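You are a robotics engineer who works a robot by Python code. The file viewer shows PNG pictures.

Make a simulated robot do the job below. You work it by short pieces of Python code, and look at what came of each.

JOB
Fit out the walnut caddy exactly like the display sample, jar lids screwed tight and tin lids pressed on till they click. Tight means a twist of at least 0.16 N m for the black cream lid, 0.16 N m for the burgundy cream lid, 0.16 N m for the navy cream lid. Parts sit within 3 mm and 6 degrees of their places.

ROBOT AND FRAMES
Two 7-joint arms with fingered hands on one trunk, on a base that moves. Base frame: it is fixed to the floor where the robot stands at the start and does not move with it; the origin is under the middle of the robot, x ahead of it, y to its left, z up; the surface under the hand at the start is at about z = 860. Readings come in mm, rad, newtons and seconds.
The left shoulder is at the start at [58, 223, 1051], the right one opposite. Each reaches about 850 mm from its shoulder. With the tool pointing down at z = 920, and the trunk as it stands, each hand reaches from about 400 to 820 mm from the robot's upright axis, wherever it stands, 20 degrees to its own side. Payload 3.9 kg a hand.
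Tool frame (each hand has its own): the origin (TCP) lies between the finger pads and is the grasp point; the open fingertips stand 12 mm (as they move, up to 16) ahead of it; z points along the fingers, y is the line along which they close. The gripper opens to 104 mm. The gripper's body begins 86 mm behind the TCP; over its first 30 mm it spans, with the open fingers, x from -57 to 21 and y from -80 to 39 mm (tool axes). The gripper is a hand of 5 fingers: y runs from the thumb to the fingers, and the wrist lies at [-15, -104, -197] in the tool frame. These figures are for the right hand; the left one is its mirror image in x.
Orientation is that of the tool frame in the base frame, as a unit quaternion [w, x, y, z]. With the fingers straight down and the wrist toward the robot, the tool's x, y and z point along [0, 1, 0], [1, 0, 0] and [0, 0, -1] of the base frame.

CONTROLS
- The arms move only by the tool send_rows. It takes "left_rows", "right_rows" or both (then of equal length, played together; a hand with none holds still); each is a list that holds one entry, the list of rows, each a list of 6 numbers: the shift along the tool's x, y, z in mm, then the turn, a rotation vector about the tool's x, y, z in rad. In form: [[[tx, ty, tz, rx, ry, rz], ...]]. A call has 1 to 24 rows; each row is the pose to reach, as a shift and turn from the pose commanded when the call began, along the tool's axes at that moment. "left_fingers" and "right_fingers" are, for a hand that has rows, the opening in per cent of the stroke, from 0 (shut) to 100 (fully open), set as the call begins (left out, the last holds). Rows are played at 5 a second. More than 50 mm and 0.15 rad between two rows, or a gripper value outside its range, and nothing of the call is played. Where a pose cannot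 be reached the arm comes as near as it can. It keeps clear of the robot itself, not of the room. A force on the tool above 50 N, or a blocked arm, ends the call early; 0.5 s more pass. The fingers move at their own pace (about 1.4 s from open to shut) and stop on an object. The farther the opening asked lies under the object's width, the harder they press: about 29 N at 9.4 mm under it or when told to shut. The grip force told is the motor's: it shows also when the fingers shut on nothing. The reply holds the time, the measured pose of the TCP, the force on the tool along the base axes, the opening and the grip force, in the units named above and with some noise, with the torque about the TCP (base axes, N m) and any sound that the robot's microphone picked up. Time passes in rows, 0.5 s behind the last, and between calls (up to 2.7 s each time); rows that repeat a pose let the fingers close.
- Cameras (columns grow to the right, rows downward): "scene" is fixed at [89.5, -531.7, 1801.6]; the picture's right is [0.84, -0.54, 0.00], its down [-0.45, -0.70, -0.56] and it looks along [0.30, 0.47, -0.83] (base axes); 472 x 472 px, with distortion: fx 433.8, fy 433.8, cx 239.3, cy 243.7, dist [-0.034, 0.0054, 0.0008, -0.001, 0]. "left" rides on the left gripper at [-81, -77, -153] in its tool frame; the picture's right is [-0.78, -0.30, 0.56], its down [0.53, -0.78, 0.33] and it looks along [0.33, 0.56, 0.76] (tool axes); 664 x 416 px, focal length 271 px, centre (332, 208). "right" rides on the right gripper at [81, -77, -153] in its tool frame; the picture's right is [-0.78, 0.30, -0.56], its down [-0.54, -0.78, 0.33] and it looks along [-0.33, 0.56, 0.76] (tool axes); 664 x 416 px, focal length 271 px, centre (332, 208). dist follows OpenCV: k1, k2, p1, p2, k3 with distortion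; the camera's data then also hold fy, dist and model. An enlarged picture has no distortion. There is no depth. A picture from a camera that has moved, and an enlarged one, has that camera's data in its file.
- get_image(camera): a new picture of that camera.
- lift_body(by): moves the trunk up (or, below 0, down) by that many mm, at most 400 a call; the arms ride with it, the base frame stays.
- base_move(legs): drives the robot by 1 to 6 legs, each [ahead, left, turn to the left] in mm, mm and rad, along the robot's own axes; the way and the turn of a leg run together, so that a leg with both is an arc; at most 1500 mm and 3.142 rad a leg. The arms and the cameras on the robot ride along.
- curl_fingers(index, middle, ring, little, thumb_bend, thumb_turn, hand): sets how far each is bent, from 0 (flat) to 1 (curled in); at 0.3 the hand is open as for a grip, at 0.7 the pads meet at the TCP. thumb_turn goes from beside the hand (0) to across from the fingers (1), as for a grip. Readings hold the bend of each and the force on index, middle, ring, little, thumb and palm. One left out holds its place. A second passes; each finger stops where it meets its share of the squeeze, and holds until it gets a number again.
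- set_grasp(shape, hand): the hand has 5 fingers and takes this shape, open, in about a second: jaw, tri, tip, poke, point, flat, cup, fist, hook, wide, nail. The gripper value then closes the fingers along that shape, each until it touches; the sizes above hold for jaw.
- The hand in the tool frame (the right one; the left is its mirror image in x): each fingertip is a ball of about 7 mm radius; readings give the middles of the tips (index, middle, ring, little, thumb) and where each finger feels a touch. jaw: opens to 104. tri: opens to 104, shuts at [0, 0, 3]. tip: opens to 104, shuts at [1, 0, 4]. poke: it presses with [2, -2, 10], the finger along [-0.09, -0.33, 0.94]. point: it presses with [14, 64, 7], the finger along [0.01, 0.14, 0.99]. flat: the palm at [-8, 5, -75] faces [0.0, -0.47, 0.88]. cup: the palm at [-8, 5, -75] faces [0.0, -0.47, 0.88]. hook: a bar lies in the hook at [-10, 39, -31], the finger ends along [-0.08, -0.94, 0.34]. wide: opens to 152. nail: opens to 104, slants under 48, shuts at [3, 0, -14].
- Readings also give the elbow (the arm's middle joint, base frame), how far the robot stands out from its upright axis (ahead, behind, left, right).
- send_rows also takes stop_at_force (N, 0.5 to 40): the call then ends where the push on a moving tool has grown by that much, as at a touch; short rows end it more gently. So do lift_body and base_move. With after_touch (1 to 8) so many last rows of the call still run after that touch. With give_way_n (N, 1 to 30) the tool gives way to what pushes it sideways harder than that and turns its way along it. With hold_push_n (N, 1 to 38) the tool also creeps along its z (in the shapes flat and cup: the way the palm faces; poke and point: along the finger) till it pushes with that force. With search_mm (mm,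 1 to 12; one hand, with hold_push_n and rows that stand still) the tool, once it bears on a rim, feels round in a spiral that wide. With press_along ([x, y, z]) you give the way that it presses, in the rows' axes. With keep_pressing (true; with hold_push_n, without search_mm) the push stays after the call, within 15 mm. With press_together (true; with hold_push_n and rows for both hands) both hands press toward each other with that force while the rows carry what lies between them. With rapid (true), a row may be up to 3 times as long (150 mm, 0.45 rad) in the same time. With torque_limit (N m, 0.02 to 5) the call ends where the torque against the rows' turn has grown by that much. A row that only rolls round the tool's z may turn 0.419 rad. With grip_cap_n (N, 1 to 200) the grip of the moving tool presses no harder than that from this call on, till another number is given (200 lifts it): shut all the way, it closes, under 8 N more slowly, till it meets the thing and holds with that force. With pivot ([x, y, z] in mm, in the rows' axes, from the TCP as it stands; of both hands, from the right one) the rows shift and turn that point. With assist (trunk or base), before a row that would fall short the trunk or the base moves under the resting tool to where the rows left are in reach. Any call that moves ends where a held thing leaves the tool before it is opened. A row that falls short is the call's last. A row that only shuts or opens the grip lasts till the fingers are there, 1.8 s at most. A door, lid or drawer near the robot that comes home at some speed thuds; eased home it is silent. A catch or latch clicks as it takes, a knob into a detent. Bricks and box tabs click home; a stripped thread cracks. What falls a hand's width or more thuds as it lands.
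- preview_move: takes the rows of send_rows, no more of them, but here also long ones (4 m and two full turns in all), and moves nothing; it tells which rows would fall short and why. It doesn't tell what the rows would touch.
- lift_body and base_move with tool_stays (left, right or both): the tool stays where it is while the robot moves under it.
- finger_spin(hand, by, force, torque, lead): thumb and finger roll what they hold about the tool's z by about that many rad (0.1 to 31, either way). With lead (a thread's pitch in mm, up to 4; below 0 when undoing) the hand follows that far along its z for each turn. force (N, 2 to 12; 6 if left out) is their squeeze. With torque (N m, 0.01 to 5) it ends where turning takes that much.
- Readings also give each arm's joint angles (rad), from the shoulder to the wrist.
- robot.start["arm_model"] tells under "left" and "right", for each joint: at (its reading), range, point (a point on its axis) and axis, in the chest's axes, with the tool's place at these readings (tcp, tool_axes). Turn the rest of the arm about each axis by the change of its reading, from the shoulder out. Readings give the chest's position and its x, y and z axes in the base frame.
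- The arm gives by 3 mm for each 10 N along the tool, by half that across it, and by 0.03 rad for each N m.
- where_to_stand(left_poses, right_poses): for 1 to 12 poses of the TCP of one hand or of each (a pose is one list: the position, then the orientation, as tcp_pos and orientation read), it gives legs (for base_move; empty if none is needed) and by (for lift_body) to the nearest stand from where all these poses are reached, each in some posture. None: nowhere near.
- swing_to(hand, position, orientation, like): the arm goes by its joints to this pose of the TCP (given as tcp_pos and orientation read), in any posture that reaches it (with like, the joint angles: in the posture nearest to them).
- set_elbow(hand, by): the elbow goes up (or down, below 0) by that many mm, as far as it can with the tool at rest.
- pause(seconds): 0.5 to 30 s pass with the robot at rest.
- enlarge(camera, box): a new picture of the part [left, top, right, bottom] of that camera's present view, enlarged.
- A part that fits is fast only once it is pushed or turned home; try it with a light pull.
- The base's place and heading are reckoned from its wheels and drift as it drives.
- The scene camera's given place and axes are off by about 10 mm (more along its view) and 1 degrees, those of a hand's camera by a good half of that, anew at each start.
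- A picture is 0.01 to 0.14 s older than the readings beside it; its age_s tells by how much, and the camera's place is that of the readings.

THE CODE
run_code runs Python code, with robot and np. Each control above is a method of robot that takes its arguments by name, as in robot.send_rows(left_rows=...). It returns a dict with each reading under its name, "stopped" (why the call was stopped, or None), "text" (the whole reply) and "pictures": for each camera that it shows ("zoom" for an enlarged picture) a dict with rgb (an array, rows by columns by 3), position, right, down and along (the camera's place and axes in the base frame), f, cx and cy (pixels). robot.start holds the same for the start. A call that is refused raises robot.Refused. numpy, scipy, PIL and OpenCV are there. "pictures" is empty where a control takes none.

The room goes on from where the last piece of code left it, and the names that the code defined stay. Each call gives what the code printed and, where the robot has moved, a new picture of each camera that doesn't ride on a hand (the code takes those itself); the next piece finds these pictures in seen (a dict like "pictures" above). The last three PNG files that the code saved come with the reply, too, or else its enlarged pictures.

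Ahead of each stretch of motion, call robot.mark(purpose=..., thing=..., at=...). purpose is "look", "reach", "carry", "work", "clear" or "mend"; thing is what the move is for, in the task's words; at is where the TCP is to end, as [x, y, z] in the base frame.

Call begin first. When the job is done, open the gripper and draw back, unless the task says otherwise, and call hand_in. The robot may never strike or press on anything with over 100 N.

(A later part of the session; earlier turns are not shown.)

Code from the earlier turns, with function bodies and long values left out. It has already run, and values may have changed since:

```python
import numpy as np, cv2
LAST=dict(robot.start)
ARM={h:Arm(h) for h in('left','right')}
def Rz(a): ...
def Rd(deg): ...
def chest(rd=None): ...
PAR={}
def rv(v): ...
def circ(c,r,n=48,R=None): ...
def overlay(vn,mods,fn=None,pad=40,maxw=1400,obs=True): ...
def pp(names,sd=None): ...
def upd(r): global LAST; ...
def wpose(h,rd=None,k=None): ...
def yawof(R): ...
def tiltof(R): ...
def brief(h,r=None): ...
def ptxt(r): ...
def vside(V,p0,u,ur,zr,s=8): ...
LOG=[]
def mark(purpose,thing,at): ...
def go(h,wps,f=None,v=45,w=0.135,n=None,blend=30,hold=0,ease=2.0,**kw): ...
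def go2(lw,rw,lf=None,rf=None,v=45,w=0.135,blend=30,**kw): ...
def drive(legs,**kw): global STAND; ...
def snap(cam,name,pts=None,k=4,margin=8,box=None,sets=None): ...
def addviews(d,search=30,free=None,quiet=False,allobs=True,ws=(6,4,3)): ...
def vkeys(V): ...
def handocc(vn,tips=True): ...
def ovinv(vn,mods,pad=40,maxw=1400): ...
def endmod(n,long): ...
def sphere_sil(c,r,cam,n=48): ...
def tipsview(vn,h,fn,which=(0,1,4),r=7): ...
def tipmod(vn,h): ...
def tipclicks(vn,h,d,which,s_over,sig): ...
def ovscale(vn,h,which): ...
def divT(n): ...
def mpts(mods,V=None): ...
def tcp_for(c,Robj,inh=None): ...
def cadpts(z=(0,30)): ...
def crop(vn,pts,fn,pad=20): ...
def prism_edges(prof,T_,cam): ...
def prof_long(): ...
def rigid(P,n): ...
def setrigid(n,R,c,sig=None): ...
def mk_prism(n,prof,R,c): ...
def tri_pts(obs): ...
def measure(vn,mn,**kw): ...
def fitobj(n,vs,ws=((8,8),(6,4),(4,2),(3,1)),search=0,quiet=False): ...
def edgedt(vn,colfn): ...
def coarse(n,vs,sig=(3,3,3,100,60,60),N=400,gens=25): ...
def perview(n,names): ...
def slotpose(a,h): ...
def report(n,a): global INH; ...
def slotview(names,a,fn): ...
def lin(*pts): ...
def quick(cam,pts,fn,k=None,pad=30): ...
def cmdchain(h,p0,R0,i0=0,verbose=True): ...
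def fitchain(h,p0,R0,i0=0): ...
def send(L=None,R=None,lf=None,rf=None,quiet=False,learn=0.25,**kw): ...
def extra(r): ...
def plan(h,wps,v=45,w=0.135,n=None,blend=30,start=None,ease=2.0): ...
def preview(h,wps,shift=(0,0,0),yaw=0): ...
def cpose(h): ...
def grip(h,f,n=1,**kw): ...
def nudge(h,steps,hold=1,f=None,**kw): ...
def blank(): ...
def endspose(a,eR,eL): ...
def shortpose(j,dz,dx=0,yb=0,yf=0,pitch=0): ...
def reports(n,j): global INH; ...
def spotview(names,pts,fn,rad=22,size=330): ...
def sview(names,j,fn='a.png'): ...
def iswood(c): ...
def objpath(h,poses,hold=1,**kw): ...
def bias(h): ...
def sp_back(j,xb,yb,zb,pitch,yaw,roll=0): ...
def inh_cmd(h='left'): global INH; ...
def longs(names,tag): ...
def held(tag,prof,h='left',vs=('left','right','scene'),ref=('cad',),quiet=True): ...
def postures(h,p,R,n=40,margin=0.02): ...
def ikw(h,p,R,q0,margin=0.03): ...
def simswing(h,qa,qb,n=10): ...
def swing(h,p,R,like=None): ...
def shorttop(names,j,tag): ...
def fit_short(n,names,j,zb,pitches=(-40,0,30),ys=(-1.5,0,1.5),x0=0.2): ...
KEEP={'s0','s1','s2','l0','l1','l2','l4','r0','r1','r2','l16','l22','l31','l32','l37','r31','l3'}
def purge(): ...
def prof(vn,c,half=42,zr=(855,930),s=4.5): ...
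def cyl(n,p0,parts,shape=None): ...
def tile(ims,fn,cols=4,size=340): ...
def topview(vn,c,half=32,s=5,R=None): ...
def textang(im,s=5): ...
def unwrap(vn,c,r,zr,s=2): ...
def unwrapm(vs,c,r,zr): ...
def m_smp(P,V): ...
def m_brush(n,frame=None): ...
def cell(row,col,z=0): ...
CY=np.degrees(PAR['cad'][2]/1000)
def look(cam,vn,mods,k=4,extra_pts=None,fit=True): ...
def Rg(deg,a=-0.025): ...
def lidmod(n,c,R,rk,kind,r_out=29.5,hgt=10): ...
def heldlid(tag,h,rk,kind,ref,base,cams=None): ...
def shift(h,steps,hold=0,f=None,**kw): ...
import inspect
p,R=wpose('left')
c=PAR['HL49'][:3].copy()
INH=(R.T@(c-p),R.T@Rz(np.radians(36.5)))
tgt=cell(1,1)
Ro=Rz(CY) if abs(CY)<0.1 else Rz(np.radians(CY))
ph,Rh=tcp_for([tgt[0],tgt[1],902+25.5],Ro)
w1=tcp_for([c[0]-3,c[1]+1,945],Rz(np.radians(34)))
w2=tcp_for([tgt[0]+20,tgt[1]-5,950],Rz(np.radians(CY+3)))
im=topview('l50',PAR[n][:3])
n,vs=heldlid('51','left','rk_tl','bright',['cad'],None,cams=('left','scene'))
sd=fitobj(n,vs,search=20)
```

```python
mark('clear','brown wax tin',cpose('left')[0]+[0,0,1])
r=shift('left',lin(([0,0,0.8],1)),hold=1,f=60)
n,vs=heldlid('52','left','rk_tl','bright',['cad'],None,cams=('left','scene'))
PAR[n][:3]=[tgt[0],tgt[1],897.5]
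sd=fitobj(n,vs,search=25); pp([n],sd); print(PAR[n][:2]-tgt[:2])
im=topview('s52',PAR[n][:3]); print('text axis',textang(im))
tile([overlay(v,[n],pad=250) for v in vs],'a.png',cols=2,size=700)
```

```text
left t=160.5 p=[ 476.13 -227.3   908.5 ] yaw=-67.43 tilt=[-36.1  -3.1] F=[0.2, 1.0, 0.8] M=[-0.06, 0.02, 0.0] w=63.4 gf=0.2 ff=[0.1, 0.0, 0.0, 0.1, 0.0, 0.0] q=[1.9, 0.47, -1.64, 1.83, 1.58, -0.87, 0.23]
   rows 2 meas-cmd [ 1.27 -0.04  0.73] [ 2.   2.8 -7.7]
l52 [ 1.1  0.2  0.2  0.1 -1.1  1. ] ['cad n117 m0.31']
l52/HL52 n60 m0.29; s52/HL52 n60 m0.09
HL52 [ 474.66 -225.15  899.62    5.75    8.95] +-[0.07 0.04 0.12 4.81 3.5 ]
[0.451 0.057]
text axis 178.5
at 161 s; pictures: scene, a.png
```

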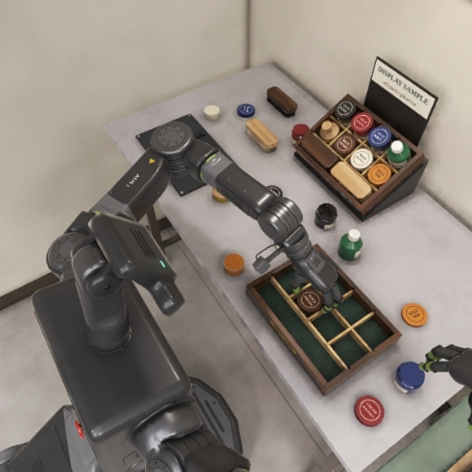

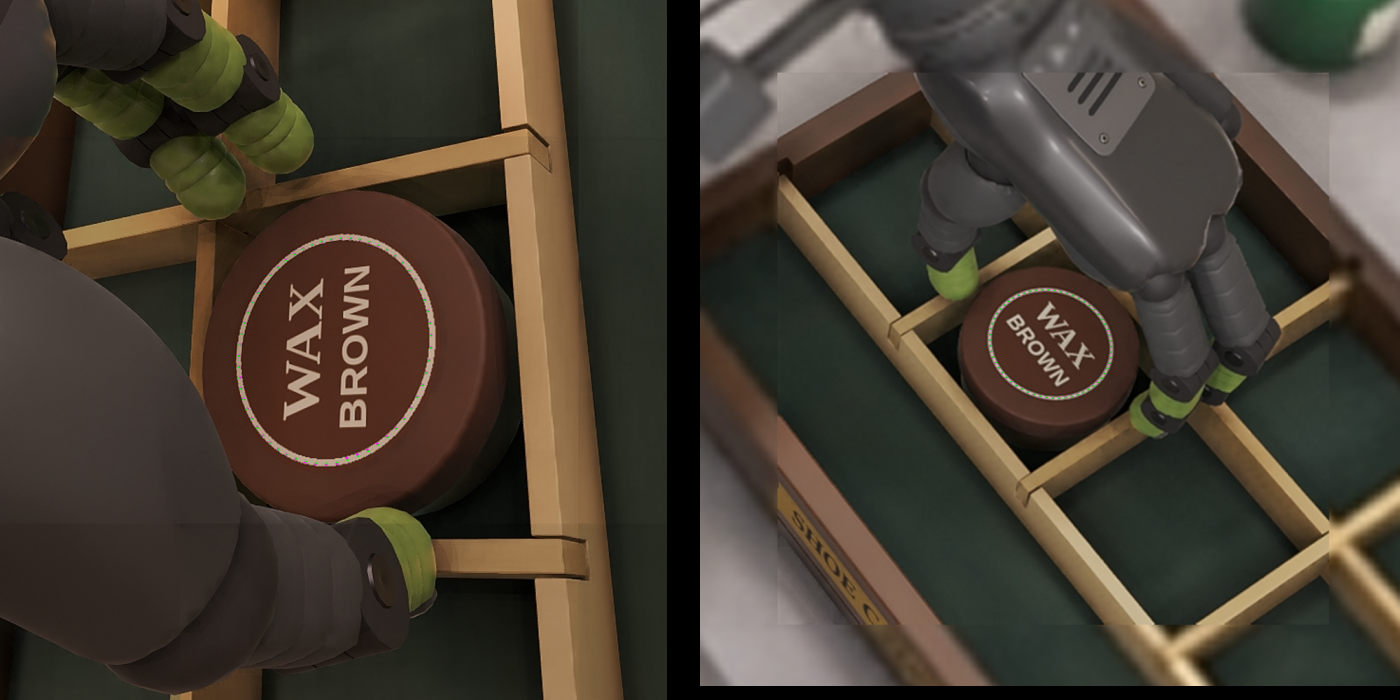

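```python
pp(['Blight','Bdark','brs','smp_bd','smp_bl','Ltan','Ttan','Ctan','Jblack','Jnavy','Jburg','jneck','jbody','jlid','Bot','bcap','bbody','Dau','dknob','dbase'])
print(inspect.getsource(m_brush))
KEEP|= {'s52'} if isinstance(KEEP,set) else KEEP
print(type(KEEP),KEEP)
for ps in (0,):
    print(ptxt(preview('left',[([476,-227,990],Rd(-60)),([690,290,1000],Rd(0)),([708,310,950],Rd(0)),([708,310,898],Rd(0)),([700,300,990],Rd(0)),([420,-300,990],Rd(0)),([411.7,-327.6,915],Rd(0.8))])))
```

```text
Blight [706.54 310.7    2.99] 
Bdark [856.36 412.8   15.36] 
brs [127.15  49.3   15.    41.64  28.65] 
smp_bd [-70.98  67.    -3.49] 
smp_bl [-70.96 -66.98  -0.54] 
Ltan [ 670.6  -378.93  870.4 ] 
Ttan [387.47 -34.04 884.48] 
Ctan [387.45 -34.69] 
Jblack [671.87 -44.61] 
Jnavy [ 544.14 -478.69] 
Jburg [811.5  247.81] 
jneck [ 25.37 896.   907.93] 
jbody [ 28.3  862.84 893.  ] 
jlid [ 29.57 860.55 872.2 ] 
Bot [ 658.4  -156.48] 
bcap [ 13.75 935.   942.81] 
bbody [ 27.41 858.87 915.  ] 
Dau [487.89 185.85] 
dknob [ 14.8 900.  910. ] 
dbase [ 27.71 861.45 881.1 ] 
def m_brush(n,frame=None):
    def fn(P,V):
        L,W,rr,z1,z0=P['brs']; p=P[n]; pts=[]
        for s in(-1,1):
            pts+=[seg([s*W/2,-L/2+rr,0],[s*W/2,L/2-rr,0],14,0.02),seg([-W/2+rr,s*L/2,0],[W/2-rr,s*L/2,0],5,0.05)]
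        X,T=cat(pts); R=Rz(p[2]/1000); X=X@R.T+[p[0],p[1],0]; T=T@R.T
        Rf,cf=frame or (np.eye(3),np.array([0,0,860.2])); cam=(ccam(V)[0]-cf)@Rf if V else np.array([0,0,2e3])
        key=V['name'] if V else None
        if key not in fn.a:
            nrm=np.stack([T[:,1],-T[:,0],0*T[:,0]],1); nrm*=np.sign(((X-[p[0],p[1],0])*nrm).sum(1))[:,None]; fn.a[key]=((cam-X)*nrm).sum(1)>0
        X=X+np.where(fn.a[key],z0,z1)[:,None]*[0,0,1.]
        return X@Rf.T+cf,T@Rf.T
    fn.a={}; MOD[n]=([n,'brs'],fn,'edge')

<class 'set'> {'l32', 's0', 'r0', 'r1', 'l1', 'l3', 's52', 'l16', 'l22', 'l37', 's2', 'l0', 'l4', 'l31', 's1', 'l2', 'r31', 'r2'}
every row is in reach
at 161 s; pictures: scene
```

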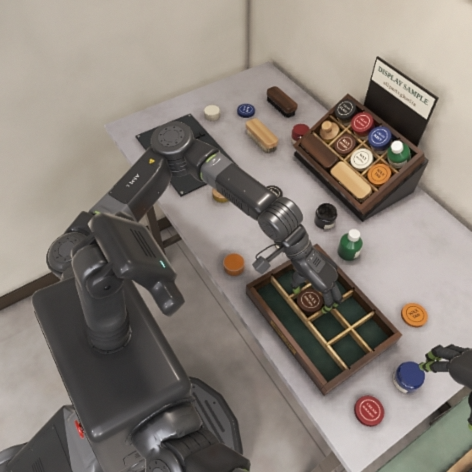

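```python
print(cell(1,3),cell(0,2))
for p1 in (65,75,83):
    print(p1,ptxt(preview('right',[([670.6,-378.9,930],Rd(p1)),([670.6,-378.9,870],Rd(p1)),([660,-370,970],Rd(p1)),([400,-50,970],Rd(55)),([387.5,-34,882],Rd(55)),([387.5,-34,960],Rd(55)),([476,-363,960],Rd(p1-82.7)),([476,-363,906],Rd(p1-82.7))])))
brief('right'); print(cpose('right')[0]); print(ARM['right'].lim.round(2).T, ARM['left'].lim.round(2).T)
```

```text
[ 476.236 -363.144  903.823] [ 544.216 -293.188  903.823]
65 right hand would fall short: row 2, 4, 5, 6, 7 (row 2: joint 1, 2 at its end (1 is at the shoulder); short by 40.0 mm and 0.0 rad; another posture of the arm reaches the last pose; with assist the robot looks for a place from which the rows are in reach)
75 right hand would fall short: row 1, 2, 3, 4, 5, 6, 7 (row 1: joint 1, 2 at its end (1 is at the shoulder); short by 24.0 mm and 0.017 rad; another posture of the arm reaches the last pose; with assist the robot looks for a place from which the rows are in reach)
83 right hand would fall short: row 1, 2, 3, 4, 5, 6, 7 (row 1: joint 1, 2 at its end (1 is at the shoulder); short by 43.0 mm and 0.0 rad; another posture of the arm reaches the last pose; with assist the robot looks for a place from which the rows are in reach)
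right t=160.5 p=[ 499.53 -546.92 1044.9 ] yaw=84.58 tilt=[ 6.  -0.3] F=[-0.2, 0.5, 0.1] M=[0.01, 0.01, 0.01] w=103.5 gf=0.0 ff=[0.1, 0.0, 0.0, 0.1, 0.1, 0.0] q=[-0.56, 2.15, 0.82, 1.23, 2.61, -1.56, -1.33]
[ 499.435 -545.515 1045.5  ]
[[-1.15 -0.4  -2.57  0.03 -2.86 -2.01 -3.  ]
 [ 2.97  2.57  2.57  2.51  2.86  2.01  3.  ]] [[-1.15 -0.4  -2.57  0.03 -2.86 -2.01 -3.  ]
 [ 2.97  2.57  2.57  2.51  2.86  2.01  3.  ]]
at 161 s; pictures: scene
```

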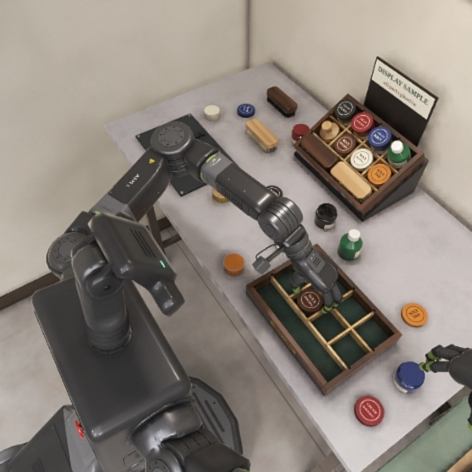

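```python
qa=np.array(LAST['right_joint angles'])
for ps in (70,80):
    P_=postures('right',[665,-385,990],Rd(ps),n=60)
    print(ps)
    for q,e in P_[::3]: print(q.round(2),e.round(0))
```

```text
70
[ 1.58  0.21 -0.15  0.79  0.87 -1.9  -0.97] [ 387. -469. 1027.]
[ 1.63  0.36 -0.56  0.78  1.28 -1.75 -0.89] [ 378. -507. 1043.]
[ 1.83  0.5  -1.24  0.78  1.88 -1.5  -0.89] [ 361. -543. 1093.]
[ 1.88  0.52 -1.37  0.78  1.99 -1.46 -0.91] [ 358. -546. 1105.]
[ 2.02  0.52 -1.75  0.78  2.3  -1.35 -0.98] [ 351. -546. 1137.]
[ 2.14  0.48 -2.11  0.78  2.62 -1.27 -1.08] [ 345. -536. 1168.]
[ 2.21  0.43 -2.33  0.78  2.84 -1.24 -1.16] [ 343. -525. 1186.]
[ 1.7   0.43 -0.83  0.78 -1.61  1.65  2.27] [ 371. -526. 1061.]
[ 1.88  0.52 -1.37  0.79 -1.16  1.46  2.24] [ 358. -546. 1104.]
[ 2.1  -0.2   1.96  0.78  1.74  1.71  1.46] [ 373. -354. 1166.]
[ 2.27 -0.06  2.55  0.78  1.19  1.47  1.48] [ 357. -392. 1209.]
80
[ 1.68  0.22 -0.25  0.58  0.98 -1.9  -1.17] [ 388. -468. 1059.]
[ 1.73  0.32 -0.67  0.57  1.4  -1.79 -1.12] [ 382. -494. 1072.]
[ 2.04 -0.11  1.92  0.58 -1.36 -1.8  -1.72] [ 381. -383. 1150.]
[ 1.69  0.26 -0.41  0.58 -2.    1.86  2.  ] [ 386. -479. 1063.]
[ 1.8   0.38 -1.    0.57 -1.44  1.69  2.02] [ 376. -508. 1088.]
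[ 1.88  0.41 -1.34  0.57 -1.14  1.6   1.99] [ 371. -516. 1108.]
[ 2.08 -0.1   2.06  0.58  1.65  1.76  1.42] [ 378. -387. 1159.]
[ 2.18 -0.01  2.53  0.58  1.19  1.62  1.44] [ 370. -409. 1183.]
at 161 s; pictures: none, as the robot has not moved
```

```python
qb,e=ikw('right',[665,-385,990],Rd(75),np.array([1.88,0.52,-1.37,0.78,1.99,-1.46,-0.91])); print(qb.round(2),e)
simswing('right',qa,qb,10)
print()
qb2,e=ikw('right',[665,-385,990],Rd(75),np.array([2.1,0.48,-2.1,0.78,2.6,-1.3,-1.1])); print(qb2.round(2),e)
simswing('right',qa,qb2,10)
for a,kw,r in LOG[-200:]:
    pass
```

```text
[ 1.88  0.47 -1.36  0.69  2.01 -1.53 -1.03] 6.976183499810923e-05
0.0 [ 499. -548. 1047.] yaw 85 tilt 0 elbow [ 205. -667. 1193.]
0.1 [ 471. -649. 1054.] yaw 69 tilt 4 elbow [ 148. -697. 1176.]
0.2 [ 438. -722. 1029.] yaw 57 tilt 8 elbow [ 106. -718. 1138.]
0.3 [ 419. -759.  978.] yaw 48 tilt 14 elbow [  87. -729. 1086.]
0.4 [ 425. -758.  919.] yaw 42 tilt 21 elbow [  94. -728. 1032.]
0.5 [ 458. -722.  868.] yaw 41 tilt 27 elbow [ 127. -717.  988.]
0.6 [ 507. -659.  841.] yaw 45 tilt 31 elbow [ 178. -696.  963.]
0.7 [ 560. -583.  843.] yaw 52 tilt 30 elbow [ 238. -666.  963.]
0.8 [ 607. -505.  872.] yaw 61 tilt 25 elbow [ 296. -627.  989.]
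0.9 [ 642. -437.  922.] yaw 70 tilt 15 elbow [ 341. -582. 1040.]
1.0 [ 665. -385.  990.] yaw 75 tilt 0 elbow [ 364. -533. 1106.]

[ 2.11  0.44 -2.06  0.69  2.62 -1.36 -1.17] 0.0001402467012971609
0.0 [ 499. -548. 1047.] yaw 85 tilt 0 elbow [ 205. -667. 1193.]
0.1 [ 469. -648. 1047.] yaw 68 tilt 5 elbow [ 145. -698. 1176.]
0.2 [ 436. -717. 1013.] yaw 55 tilt 13 elbow [ 102. -719. 1135.]
0.3 [ 422. -743.  955.] yaw 46 tilt 22 elbow [  86. -729. 1080.]
0.4 [ 435. -726.  892.] yaw 40 tilt 31 elbow [  99. -727. 1026.]
0.5 [ 473. -673.  845.] yaw 39 tilt 38 elbow [ 138. -714.  985.]
0.6 [ 522. -598.  825.] yaw 44 tilt 41 elbow [ 194. -691.  967.]
0.7 [ 569. -518.  833.] yaw 53 tilt 39 elbow [ 256. -659.  979.]
0.8 [ 607. -449.  865.] yaw 64 tilt 31 elbow [ 310. -619. 1020.]
0.9 [ 639. -403.  915.] yaw 72 tilt 18 elbow [ 345. -574. 1083.]
1.0 [ 665. -385.  990.] yaw 75 tilt 0 elbow [ 353. -526. 1159.]
at 161 s; pictures: none, as the robot has not moved
```

```python
def swingstat(h,qa,qb,n=20):
    c,Rc=chest(); P_=[];T=[];E=[]
    for t in np.linspace(0,1,n+1):
        p_,R_,ps,_=ARM[h].fk(np.array(qa)*(1-t)+np.array(qb)*t); R_=Rc@R_; P_.append(c+Rc@p_); T.append(np.degrees(np.arccos(np.clip(-R_[2,2],-1,1)))); E.append(c+Rc@ps[3])
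    P_=np.array(P_);E=np.array(E); d=P_[-1]-P_[0]; t=np.clip((P_-P_[0])@d/(d@d),0,1); dev=np.linalg.norm(P_-P_[0]-t[:,None]*d,axis=1).max()
    return P_[:,2].min().round(0),dev.round(0),np.round(max(T)),E[:,2].min().round(0),np.linalg.norm(np.diff(P_,axis=0),axis=1).sum().round(0)
for tp,ps in (([640,-400,1040],70),([600,-450,1050],70),([560,-520,1050],70),([500,-600,1050],60)):
    print(tp)
    for q,e in postures('right',tp,Rd(ps),n=60)[::3]:
        if q[0]>0.5 and q[5]<0: print('  ',q.round(2),e.round(0),swingstat('right',qa,q))
```

```text
[640, -400, 1040]
   [ 1.64  0.28 -0.22  0.86  1.01 -1.98 -0.87] [ 383. -489. 1047.] (np.float64(865.0), np.float64(278.0), np.float64(20.0), np.float64(924.0), np.float64(882.0))
   [ 1.68  0.4  -0.51  0.86  1.3  -1.86 -0.82] [ 374. -519. 1060.] (np.float64(875.0), np.float64(261.0), np.float64(22.0), np.float64(940.0), np.float64(838.0))
   [ 1.72  0.44 -0.65  0.86  1.42 -1.81 -0.8 ] [ 369. -531. 1068.] (np.float64(879.0), np.float64(255.0), np.float64(23.0), np.float64(948.0), np.float64(821.0))
   [ 1.74  0.47 -0.73  0.86  1.49 -1.77 -0.8 ] [ 366. -537. 1074.] (np.float64(882.0), np.float64(251.0), np.float64(24.0), np.float64(953.0), np.float64(812.0))
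   [ 2.17  0.57 -1.87  0.86  2.4  -1.39 -0.95] [ 329. -563. 1172.] (np.float64(880.0), np.float64(221.0), np.float64(36.0), np.float64(988.0), np.float64(759.0))
[600, -450, 1050]
   [ 1.66  0.58 -0.58  1.04  1.48 -1.9  -0.76] [ 347. -574. 1053.] (np.float64(915.0), np.float64(236.0), np.float64(19.0), np.float64(961.0), np.float64(705.0))
   [ 1.76  0.68 -0.86  1.04  1.7  -1.77 -0.76] [ 332. -595. 1077.] (np.float64(922.0), np.float64(225.0), np.float64(21.0), np.float64(979.0), np.float64(679.0))
   [ 1.89  0.74 -1.16  1.04  1.91 -1.65 -0.79] [ 318. -609. 1104.] (np.float64(924.0), np.float64(218.0), np.float64(23.0), np.float64(995.0), np.float64(663.0))
   [ 2.16  0.77 -1.72  1.04  2.27 -1.46 -0.9 ] [ 296. -615. 1158.] (np.float64(919.0), np.float64(208.0), np.float64(29.0), np.float64(1010.0), np.float64(653.0))
   [ 2.48  0.62 -2.46  1.04  2.84 -1.29 -1.16] [ 278. -583. 1232.] (np.float64(894.0), np.float64(197.0), np.float64(41.0), np.float64(1008.0), np.float64(693.0))
[560, -520, 1050]
   [ 1.6   0.74 -0.5   1.12  1.55 -1.99 -0.8 ] [ 316. -616. 1043.] (np.float64(946.0), np.float64(230.0), np.float64(15.0), np.float64(977.0), np.float64(599.0))
   [ 1.64  0.78 -0.6   1.12  1.62 -1.94 -0.8 ] [ 308. -625. 1051.] (np.float64(948.0), np.float64(226.0), np.float64(15.0), np.float64(985.0), np.float64(589.0))
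   [ 2.09  0.95 -1.54  1.12  2.16 -1.59 -0.92] [ 261. -656. 1131.] (np.float64(946.0), np.float64(210.0), np.float64(22.0), np.float64(1028.0), np.float64(564.0))
[500, -600, 1050]
   [ 1.49  1.   -0.41  1.29  1.64 -1.99 -0.71] [ 251. -672. 1030.] (np.float64(989.0), np.float64(178.0), np.float64(8.0), np.float64(1004.0), np.float64(452.0))
   [ 1.5   1.01 -0.43  1.29  1.65 -1.97 -0.71] [ 249. -674. 1032.] (np.float64(990.0), np.float64(178.0), np.float64(9.0), np.float64(1006.0), np.float64(450.0))
   [ 2.43  0.03  1.93  1.29 -1.81 -1.85 -2.14] [ 322. -429. 1262.] (np.float64(853.0), np.float64(529.0), np.float64(62.0), np.float64(959.0), np.float64(1463.0))
at 161 s; pictures: none, as the robot has not moved
```

```python
mark('reach','light brush',[704,308,955])
r=go('left',[([478,-225,985],Rd(-60)),([670,260,1000],Rd(-3)),([704,308,955],Rd(0))],f=72,v=48,blend=60)
look('left','l53',['Lblack','Lnavy'],extra_pts=np.r_[mpts(['Blight','Bdark'])],k=4,fit=False)
overlay('l53',['Blight','Bdark','Lnavy','Jburg'],'a.png',pad=100,obs=False);
```

```text
left t=164.9 p=[709.86 306.75 954.  ] yaw=-0.52 tilt=[-2.8  2.8] F=[-0.8, 0.2, -0.2] M=[-0.03, 0.0, 0.04] w=75.1 gf=0.0 ff=[0.0, 0.0, 0.0, 0.0, 0.1, 0.1] q=[1.92, 0.76, -1.62, 0.61, 1.69, -1.09, -0.18]
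   rows 16 meas-cmd [ 5.86 -1.24 -1.  ] [-2.8  2.8 -9.1]
at 165 s; pictures: scene, a.png
```

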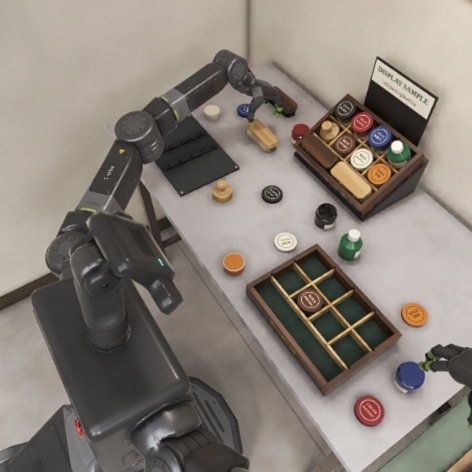

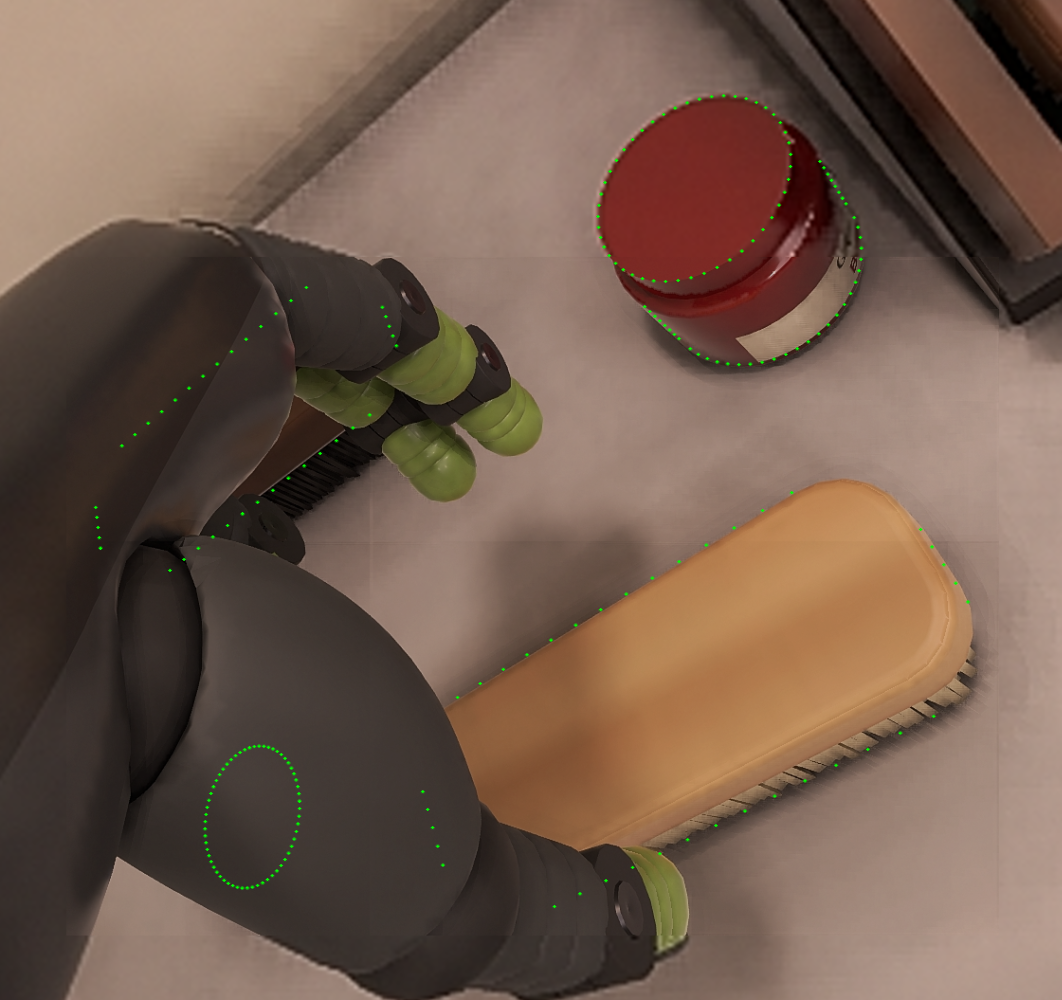

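```python
mark('reach','tan wax tin lid',[660,-388,1000])
r=upd(robot.set_grasp(shape='tri',hand='right')); print(r['right_fingertips'])
qb,e=ikw('right',[660,-388,1000],Rd(72),np.array([1.8,0.5,-1.1,0.78,1.8,-1.6,-0.91])); print(qb.round(2),e)
try:
    r=swing('right',[660,-388,1000],Rd(72),like=qb)
except robot.Refused as ex: print('refused',ex)
```

```text
[[8.7, 58.6, 4.2], [-7.9, 59.5, 4.4], [-24.9, -5.9, -50.0], [-37.5, -7.7, -56.2], [-0.2, -59.2, 1.6]]
[ 1.8   0.49 -1.11  0.77  1.79 -1.58 -0.92] 0.0003733223328440055
right t=170.7 p=[ 660.33 -386.71  999.7 ] yaw=71.91 tilt=[0. 0.] F=[-0.2, 0.0, -1.0] M=[0.03, -0.03, -0.01] w=102.1 gf=0.0 ff=[0.0, 0.1, 0.1, 0.0, 0.1, 0.0] q=[1.78, 0.48, -1.03, 0.78, 1.72, -1.61, -0.9]
   meas-cmd [ 0.33  1.29 -0.3 ] [ 0.   0.  -1.6]
at 171 s; pictures: scene
```

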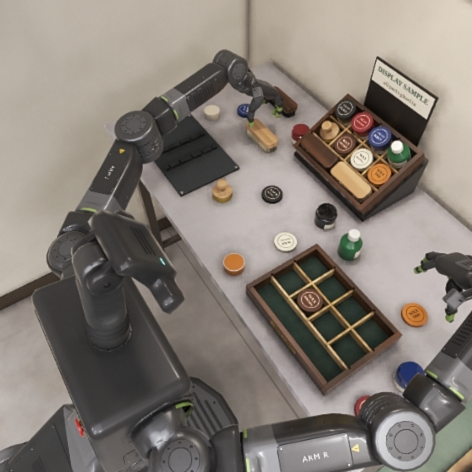

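```python
for p1 in (72,78,83):
    print(p1,ptxt(preview('right',[([670.6,-378.9,930],Rd(p1)),([670.6,-378.9,870],Rd(p1)),([660,-370,970],Rd(p1)),([400,-50,970],Rd(55)),([387.5,-34,882],Rd(55)),([387.5,-34,960],Rd(55)),([476,-363,960],Rd(p1-82.7)),([476,-363,906],Rd(p1-82.7))])))
look('right','r54',['Ltan','cad','Bot'],k=4)
overlay('r54',['Ltan','cad','Bot'],'a.png',pad=100);
for a,kw,r in LOG:
    if 'left_rows' in a and r.get('left_shape')=='tri' and r['left_tcp_pos'][2]<900: print(r['time'],r['left_tcp_pos'],r['left_force'],r['left_gripper_width'],r['left_fingertips'][:2],r['left_fingertips'][4],kw,a.get('left_fingers'),r['stopped'])
```

```text
72 every row is in reach
78 every row is in reach
83 every row is in reach
r54 [-0.7  0.6 -0.  -0.4 -1.5  3.6] ['Ltan n60 m0.32', 'cad n125 m0.45', 'Bot n88 m0.61']
8.3 [553.7, 410.6, 886.5] [0.7, 0.7, 0.5] 25.7 [[-8.8, 19.6, 4.4], [9.1, 19.0, 3.9]] [0.6, -19.4, 3.9] {} None None
10.5 [552.7, 408.0, 886.2] [2.2, -2.6, -0.5] 1.3 [[-9.8, 7.1, 4.1], [11.1, 7.4, 3.8]] [0.3, -6.1, 2.1] {'grip_cap_n': 25} 0.0 None
34.5 [506.9, -250.6, 890.7] [-0.2, 4.6, 4.4] 0.0 [[-8.0, 2.9, 3.0], [10.0, 7.0, 5.9]] [0.3, -6.9, 2.3] {'stop_at_force': 10} None None
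37.3 [507.1, -250.7, 891.1] [-0.4, -1.0, 0.1] 17.5 [[-9.4, 16.1, 5.3], [8.8, 14.4, 4.1]] [0.0, -16.7, 2.6] {} 16.0 None
43.6 [518.8, 415.8, 887.3] [0.0, -0.5, 1.2] 17.5 [[-9.1, 15.2, 4.3], [8.8, 14.4, 4.1]] [0.0, -16.7, 2.6] {} None None
45.5 [519.0, 416.8, 887.9] [2.9, -0.4, -0.5] 1.8 [[-8.3, 5.4, 3.7], [8.7, 6.3, 3.0]] [-0.4, -9.1, 1.3] {'grip_cap_n': 13} 1.0 None
59.5 [441.0, -241.8, 890.6] [0.2, 1.4, 3.4] 0.2 [[-8.1, 5.7, 5.0], [8.3, 5.5, 3.6]] [0.4, -9.1, 1.7] {'stop_at_force': 10} None None
61.5 [441.0, -242.2, 890.5] [0.1, 0.6, 0.8] 18.0 [[-7.8, 16.3, 3.5], [8.3, 14.4, 3.6]] [1.3, -16.0, 3.2] {} 16.0 None
66.9 [482.9, 417.4, 888.7] [-0.8, -0.1, 0.4] 18.1 [[-7.8, 16.3, 3.5], [8.3, 14.4, 3.6]] [1.3, -16.0, 3.2] {} None None
68.5 [484.2, 415.8, 887.9] [1.4, -0.1, 0.4] 0.8 [[-8.7, 5.7, 4.0], [7.8, 6.0, 4.0]] [0.5, -9.2, 3.1] {'grip_cap_n': 13} 1.0 None
81.6 [531.4, -330.6, 899.1] [0.1, -1.1, 6.9] 0.9 [[-8.5, 7.8, 4.0], [8.0, 5.1, 3.1]] [-0.9, -7.9, 1.9] {} None None
83.1 [531.7, -328.5, 898.8] [-0.7, -1.2, 0.7] 0.1 [[-9.1, 8.0, 5.1], [8.4, 4.7, 4.4]] [-1.5, -8.6, 3.3] {} None None
84.3 [531.0, -328.7, 897.2] [-3.8, 1.1, 3.3] 0.1 [[-9.3, 8.9, 4.2], [8.4, 4.7, 4.4]] [-1.5, -8.6, 3.3] {} None None
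85.8 [531.2, -330.1, 897.0] [-2.9, 2.0, 0.0] 0.1 [[-9.4, 6.7, 5.0], [8.4, 4.7, 4.4]] [-0.2, -8.7, 3.0] {} None None
86.8 [530.4, -330.1, 892.7] [1.1, 2.9, 0.5] 0.1 [[-9.4, 6.7, 5.0], [8.4, 4.7, 4.4]] [-0.2, -8.7, 3.0] {'stop_at_force': 12} None None
88.4 [529.5, -329.8, 890.4] [0.0, 0.3, -0.3] 15.8 [[-9.0, 14.0, 4.4], [8.7, 14.5, 4.0]] [0.3, -16.5, 2.6] {} 16.0 None
93.9 [443.4, 426.0, 888.9] [-0.1, 0.5, 0.7] 16.2 [[-9.0, 14.0, 4.4], [8.7, 14.5, 4.0]] [0.3, -16.0, 2.6] {} None None
95.7 [444.1, 425.2, 887.7] [0.5, -0.7, 0.3] 1.2 [[-8.7, 7.0, 3.2], [8.8, 7.9, 4.5]] [0.3, -7.9, 3.4] {'grip_cap_n': 13} 1.0 None
109.2 [477.5, -192.2, 898.2] [-2.1, 2.9, 1.3] 0.7 [[-8.6, 6.3, 4.2], [9.1, 7.0, 3.1]] [0.0, -7.7, 3.2] {} None None
110.4 [478.1, -191.1, 889.9] [1.1, 0.8, 6.8] 1.3 [[-9.4, 6.3, 3.5], [9.1, 7.0, 3.1]] [0.0, -7.7, 3.2] {'stop_at_force': 12} None None
113.0 [478.4, -191.7, 891.4] [0.2, 0.1, -0.2] 15.8 [[-8.4, 15.5, 4.0], [9.4, 14.4, 4.3]] [-0.4, -16.4, 2.6] {} 16.0 None
118.1 [410.2, 363.1, 888.0] [0.0, 0.1, 0.2] 15.8 [[-8.4, 15.5, 4.0], [9.4, 14.4, 4.3]] [-0.4, -16.4, 2.6] {} None None
119.8 [410.3, 362.7, 888.3] [0.6, 0.6, 0.5] 0.1 [[-8.9, 6.4, 5.0], [8.4, 5.8, 2.9]] [0.0, -9.6, 2.7] {'grip_cap_n': 13} 1.0 None
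133.5 [475.9, -260.4, 899.4] [1.0, -3.5, 0.2] 0.0 [[-8.8, 5.4, 3.7], [7.3, 6.4, 4.0]] [-0.1, -8.6, 1.6] {} None None
134.5 [476.9, -260.6, 891.3] [-0.6, -0.1, 1.0] 0.1 [[-8.8, 5.4, 3.7], [7.3, 6.4, 4.0]] [-0.8, -8.9, 2.7] {'stop_at_force': 12} None None
136.1 [477.1, -261.6, 889.2] [-0.1, -0.2, -0.1] 16.7 [[-9.0, 15.9, 5.0], [9.2, 14.8, 3.9]] [0.2, -15.8, 3.1] {} 16.0 None
141.2 [402.5, 81.0, 899.1] [-0.5, 0.1, -0.3] 71.2 [[-9.0, 41.4, 3.8], [7.3, 43.1, 4.1]] [0.6, -43.2, 2.4] {} 68.0 None
143.3 [403.0, 82.4, 871.8] [0.6, 0.4, 0.3] 71.4 [[-9.0, 41.4, 3.8], [9.1, 43.2, 3.9]] [0.6, -43.2, 2.4] {'stop_at_force': 2.0} None stopped in row 5 (left hand): the force on the tool changed by as much as was asked; the commanded pose now lies on the row's line, as far along as the tool got
143.8 [403.3, 82.3, 873.1] [0.3, 0.4, 3.0] 71.1 [[-9.0, 41.4, 3.8], [9.1, 43.2, 3.9]] [0.6, -43.2, 2.4] {} None None
145.7 [403.3, 82.0, 873.1] [-0.8, -0.8, 2.4] 51.0 [[-9.4, 30.6, 4.1], [7.7, 30.5, 4.6]] [0.3, -37.7, 2.7] {'grip_cap_n': 12} 0.0 None
152.0 [667.1, -276.0, 892.9] [-0.5, -0.5, 2.6] 51.1 [[-9.7, 29.2, 3.9], [9.2, 30.2, 4.1]] [1.1, -38.5, 3.5] {'stop_at_force': 5} None stopped in row 7 (left hand): the force on the tool changed by as much as was asked; the commanded pose now lies on the row's line, as far along as the tool got
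153.3 [665.1, -278.5, 890.4] [0.9, -0.2, 3.5] 50.9 [[-10.8, 30.1, 4.1], [10.6, 29.8, 3.4]] [1.4, -36.9, 2.9] {'hold_push_n': 4} None None
154.8 [665.7, -278.4, 883.0] [-0.1, 2.2, 18.2] 48.3 [[-7.3, 29.2, 2.5], [8.9, 29.2, 2.7]] [-0.2, -37.2, 2.9] {'hold_push_n': 20, 'grip_cap_n': 22} 0.0 None
at 171 s; pictures: scene, a.png
```

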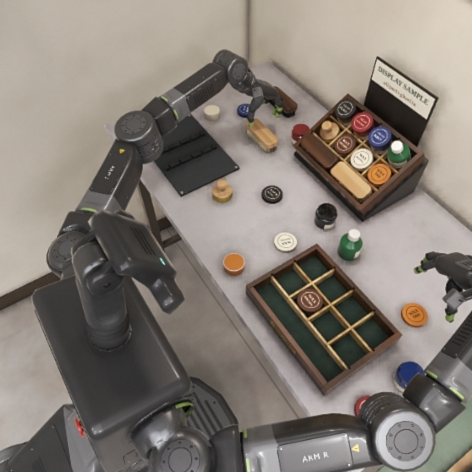

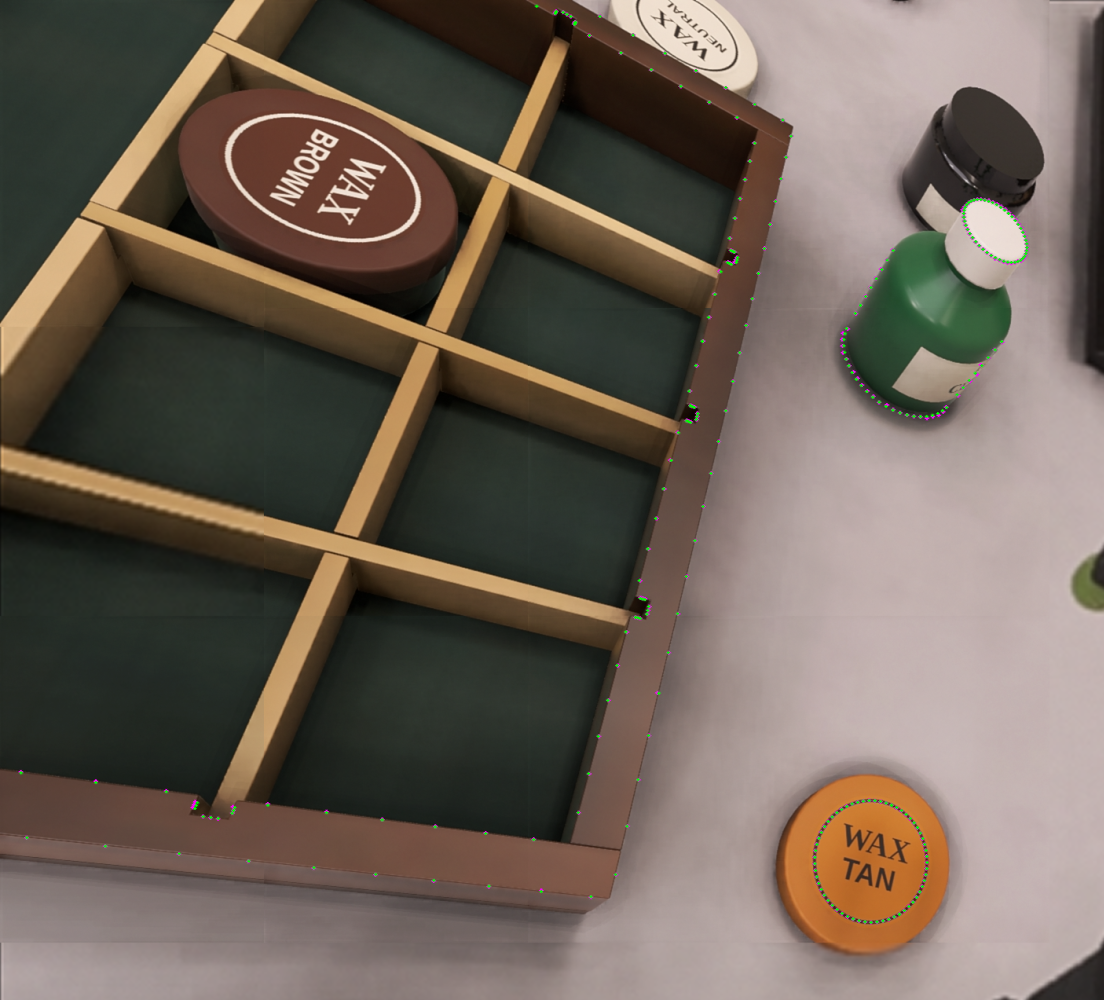

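```python
Rg=Rd(80); c=PAR['Ltan'].copy(); pg=np.r_[c[:2]+2.2*Rg[:2,1],874.0]
mark('reach','tan wax tin lid',pg)
r=go('right',[(pg+[0,0,45],Rg),(pg,Rg)],f=68,hold=1,v=38,learn=0)
look('right','r55',['Ltan','cad'],k=4)
p,R=wpose('right'); print('lid in tool',R.T@(c-p)); print(r['right_fingertips'])
quick('right',circ(c,50,12)[0],'a.png',k=4);
```

```text
right t=172.3 p=[ 672.74 -376.52  873.4 ] yaw=79.98 tilt=[-2.   0.2] F=[0.7, 0.4, 1.1] M=[0.01, 0.01, -0.01] w=71.7 gf=0.0 ff=[0.1, 0.0, 0.0, 0.0, 0.1, 0.0] q=[1.58, 0.43, -1.0, 0.7, 1.69, -1.52, -1.17]
   rows 7 meas-cmd [ 1.76  0.24 -0.6 ] [-2.   0.2 -0.3]
r55 [ 0.5  0.6 -0.5 -0.7 -1.5  1.7] ['Ltan n60 m0.38', 'cad n59 m0.48']
lid in tool [ 1.694 -2.737  3.009]
[[9.1, 42.0, 4.3], [-9.0, 42.4, 4.1], [-24.4, -7.0, -55.0], [-37.4, -8.8, -62.5], [0.0, -43.1, 3.2]]
at 172 s; pictures: scene, a.png
```

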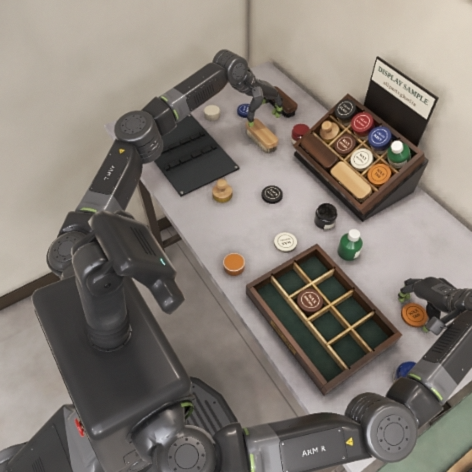

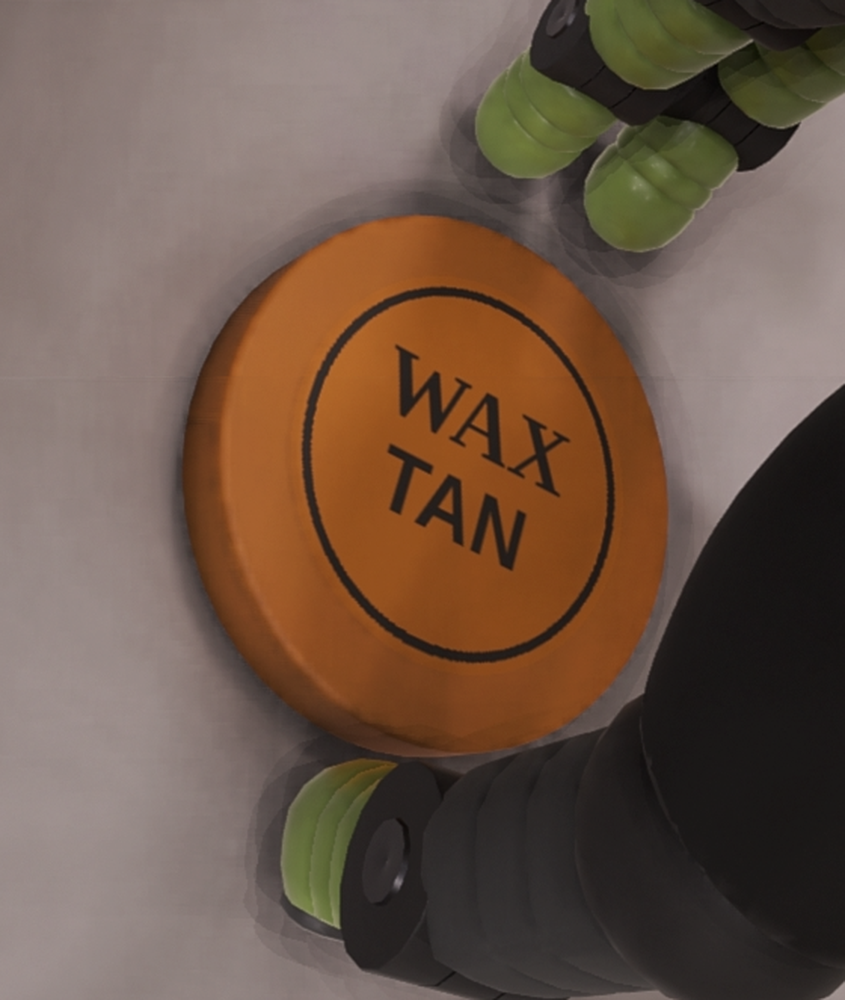

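```python
r=shift('right',lin(([-1.0,0,-0.3],1)),hold=1,f=0,grip_cap_n=12)
p,R=wpose('right'); INH=(R.T@(PAR['Ltan']-p),R.T@Rz(np.radians(83.5)))
n,vs=heldlid('56','right','rk_tl','dark',['cad'],None,cams=('right','scene'))
sd=fitobj(n,vs,search=20); pp([n],sd)
im=topview('r56',PAR[n][:3]); print('text axis',textang(im))
tile([overlay(v,[n],pad=200) for v in vs]+[im],'a.png',cols=3,size=500)
print(R.T@(PAR[n][:3]-p))
```

```text
| right_touch: [[7.7, 26.4, 5.1], [-7.5, 27.2, 3.9], -, -, [0.1, -30.7, 2.8]]
right t=173.2 p=[ 672.34 -375.92  873.3 ] yaw=79.98 tilt=[-2.   0.2] F=[0.2, 0.1, 0.0] M=[0.01, -0.02, 0.02] w=56.4 gf=2.9 ff=[0.8, 1.1, 0.0, 0.0, 1.6, 0.1] q=[1.58, 0.43, -1.0, 0.71, 1.69, -1.52, -1.16]
   rows 2 meas-cmd [ 2.36  0.84 -0.4 ] [-2.   0.2 -0.3]
r56 [ 0.4  0.9 -0.3  0.2 -0.1 -0.4] ['cad n59 m0.80']
r56/HL56 n60 m0.21; s56/HL56 n60 m0.09
HL56 [ 670.95 -377.05  870.24    3.6     0.69] +-[0.14 0.09 0.22 4.64 3.82]
text axis 83.5
[ 1.175 -1.344  3.067]
at 173 s; pictures: scene, a.png
```

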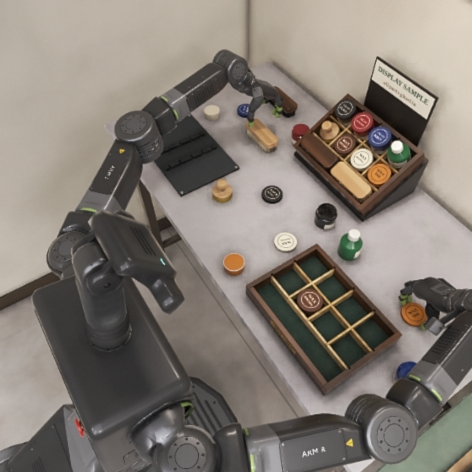

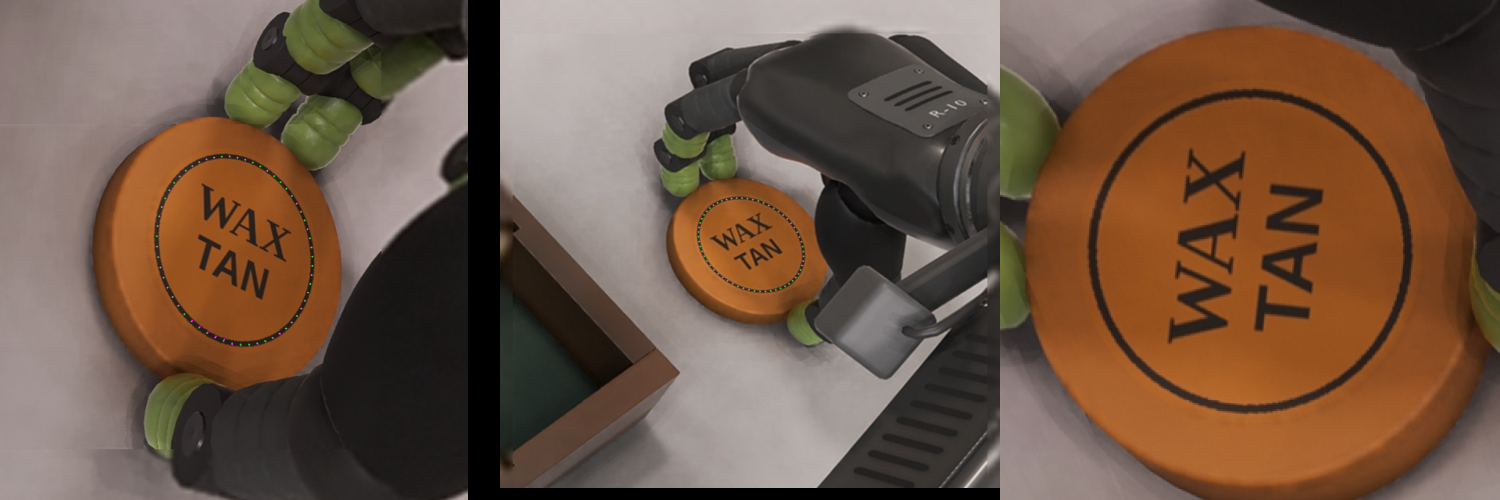

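```python
p,R=wpose('right'); INH=(np.array([0.9,-2.2,3.0]),R.T@Rz(np.radians(83.5)))
tt=PAR['Ttan'].copy(); Ro=Rz(np.radians(83.5-25))
ph,Rh=tcp_for([tt[0],tt[1],884.3+10+7],Ro)
mark('carry','tan wax tin lid',ph-[0,0,12])
r=go('right',[(cpose('right')[0]+[-3,3,75],Rd(79)),(ph+[18,-20,45],Rh),(ph,Rh)],hold=1,v=45,learn=0)
n,vs=heldlid('57','right','rk_tl','dark',['Lneu','cad','Dau'],None,cams=('right','scene'))
sd=fitobj(n,vs,search=20); pp([n],sd)
p,R=wpose('right');print(R.T@(PAR[n][:3]-p), PAR[n][:2]-tt[:2])
tile([overlay(v,[n,'Ctan'],pad=100) for v in vs],'a.png',cols=2,size=700)
```

```text
STOPPED: stopped in row 4 (right hand): the held thing left the tool; the commanded pose is now the measured one
  | stopped in row 4 (right hand): the held thing left the tool; the commanded pose is now the measured one
right t=174.4 p=[ 669.14 -373.92  918.2 ] yaw=79.30 tilt=[-3.8  2.4] F=[-0.5, 0.5, -0.2] M=[-0.02, 0.01, -0.01] w=22.7 gf=0.0 ff=[0.1, 0.0, 0.0, 0.1, 0.0, 0.0] q=[1.65, 0.44, -1.02, 0.74, 1.71, -1.57, -1.08]
   rows 15 meas-cmd [ 279.89 -341.     13.9 ] [ -1.3   2.5 424.4]
r57 [-0.4  0.6 -1.7 -1.5  0.4 -0.3] ['cad n85 m0.88']
s57/HL57 n21 m0.81
HL57 [ 660.48 -376.43  927.83  -35.    -24.5 ] +-[ 6.6   1.84 10.   27.39 28.68]
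[ 8.06  -4.117 -9.603] [ 273.015 -342.39 ]
at 175 s; pictures: scene, a.png
```

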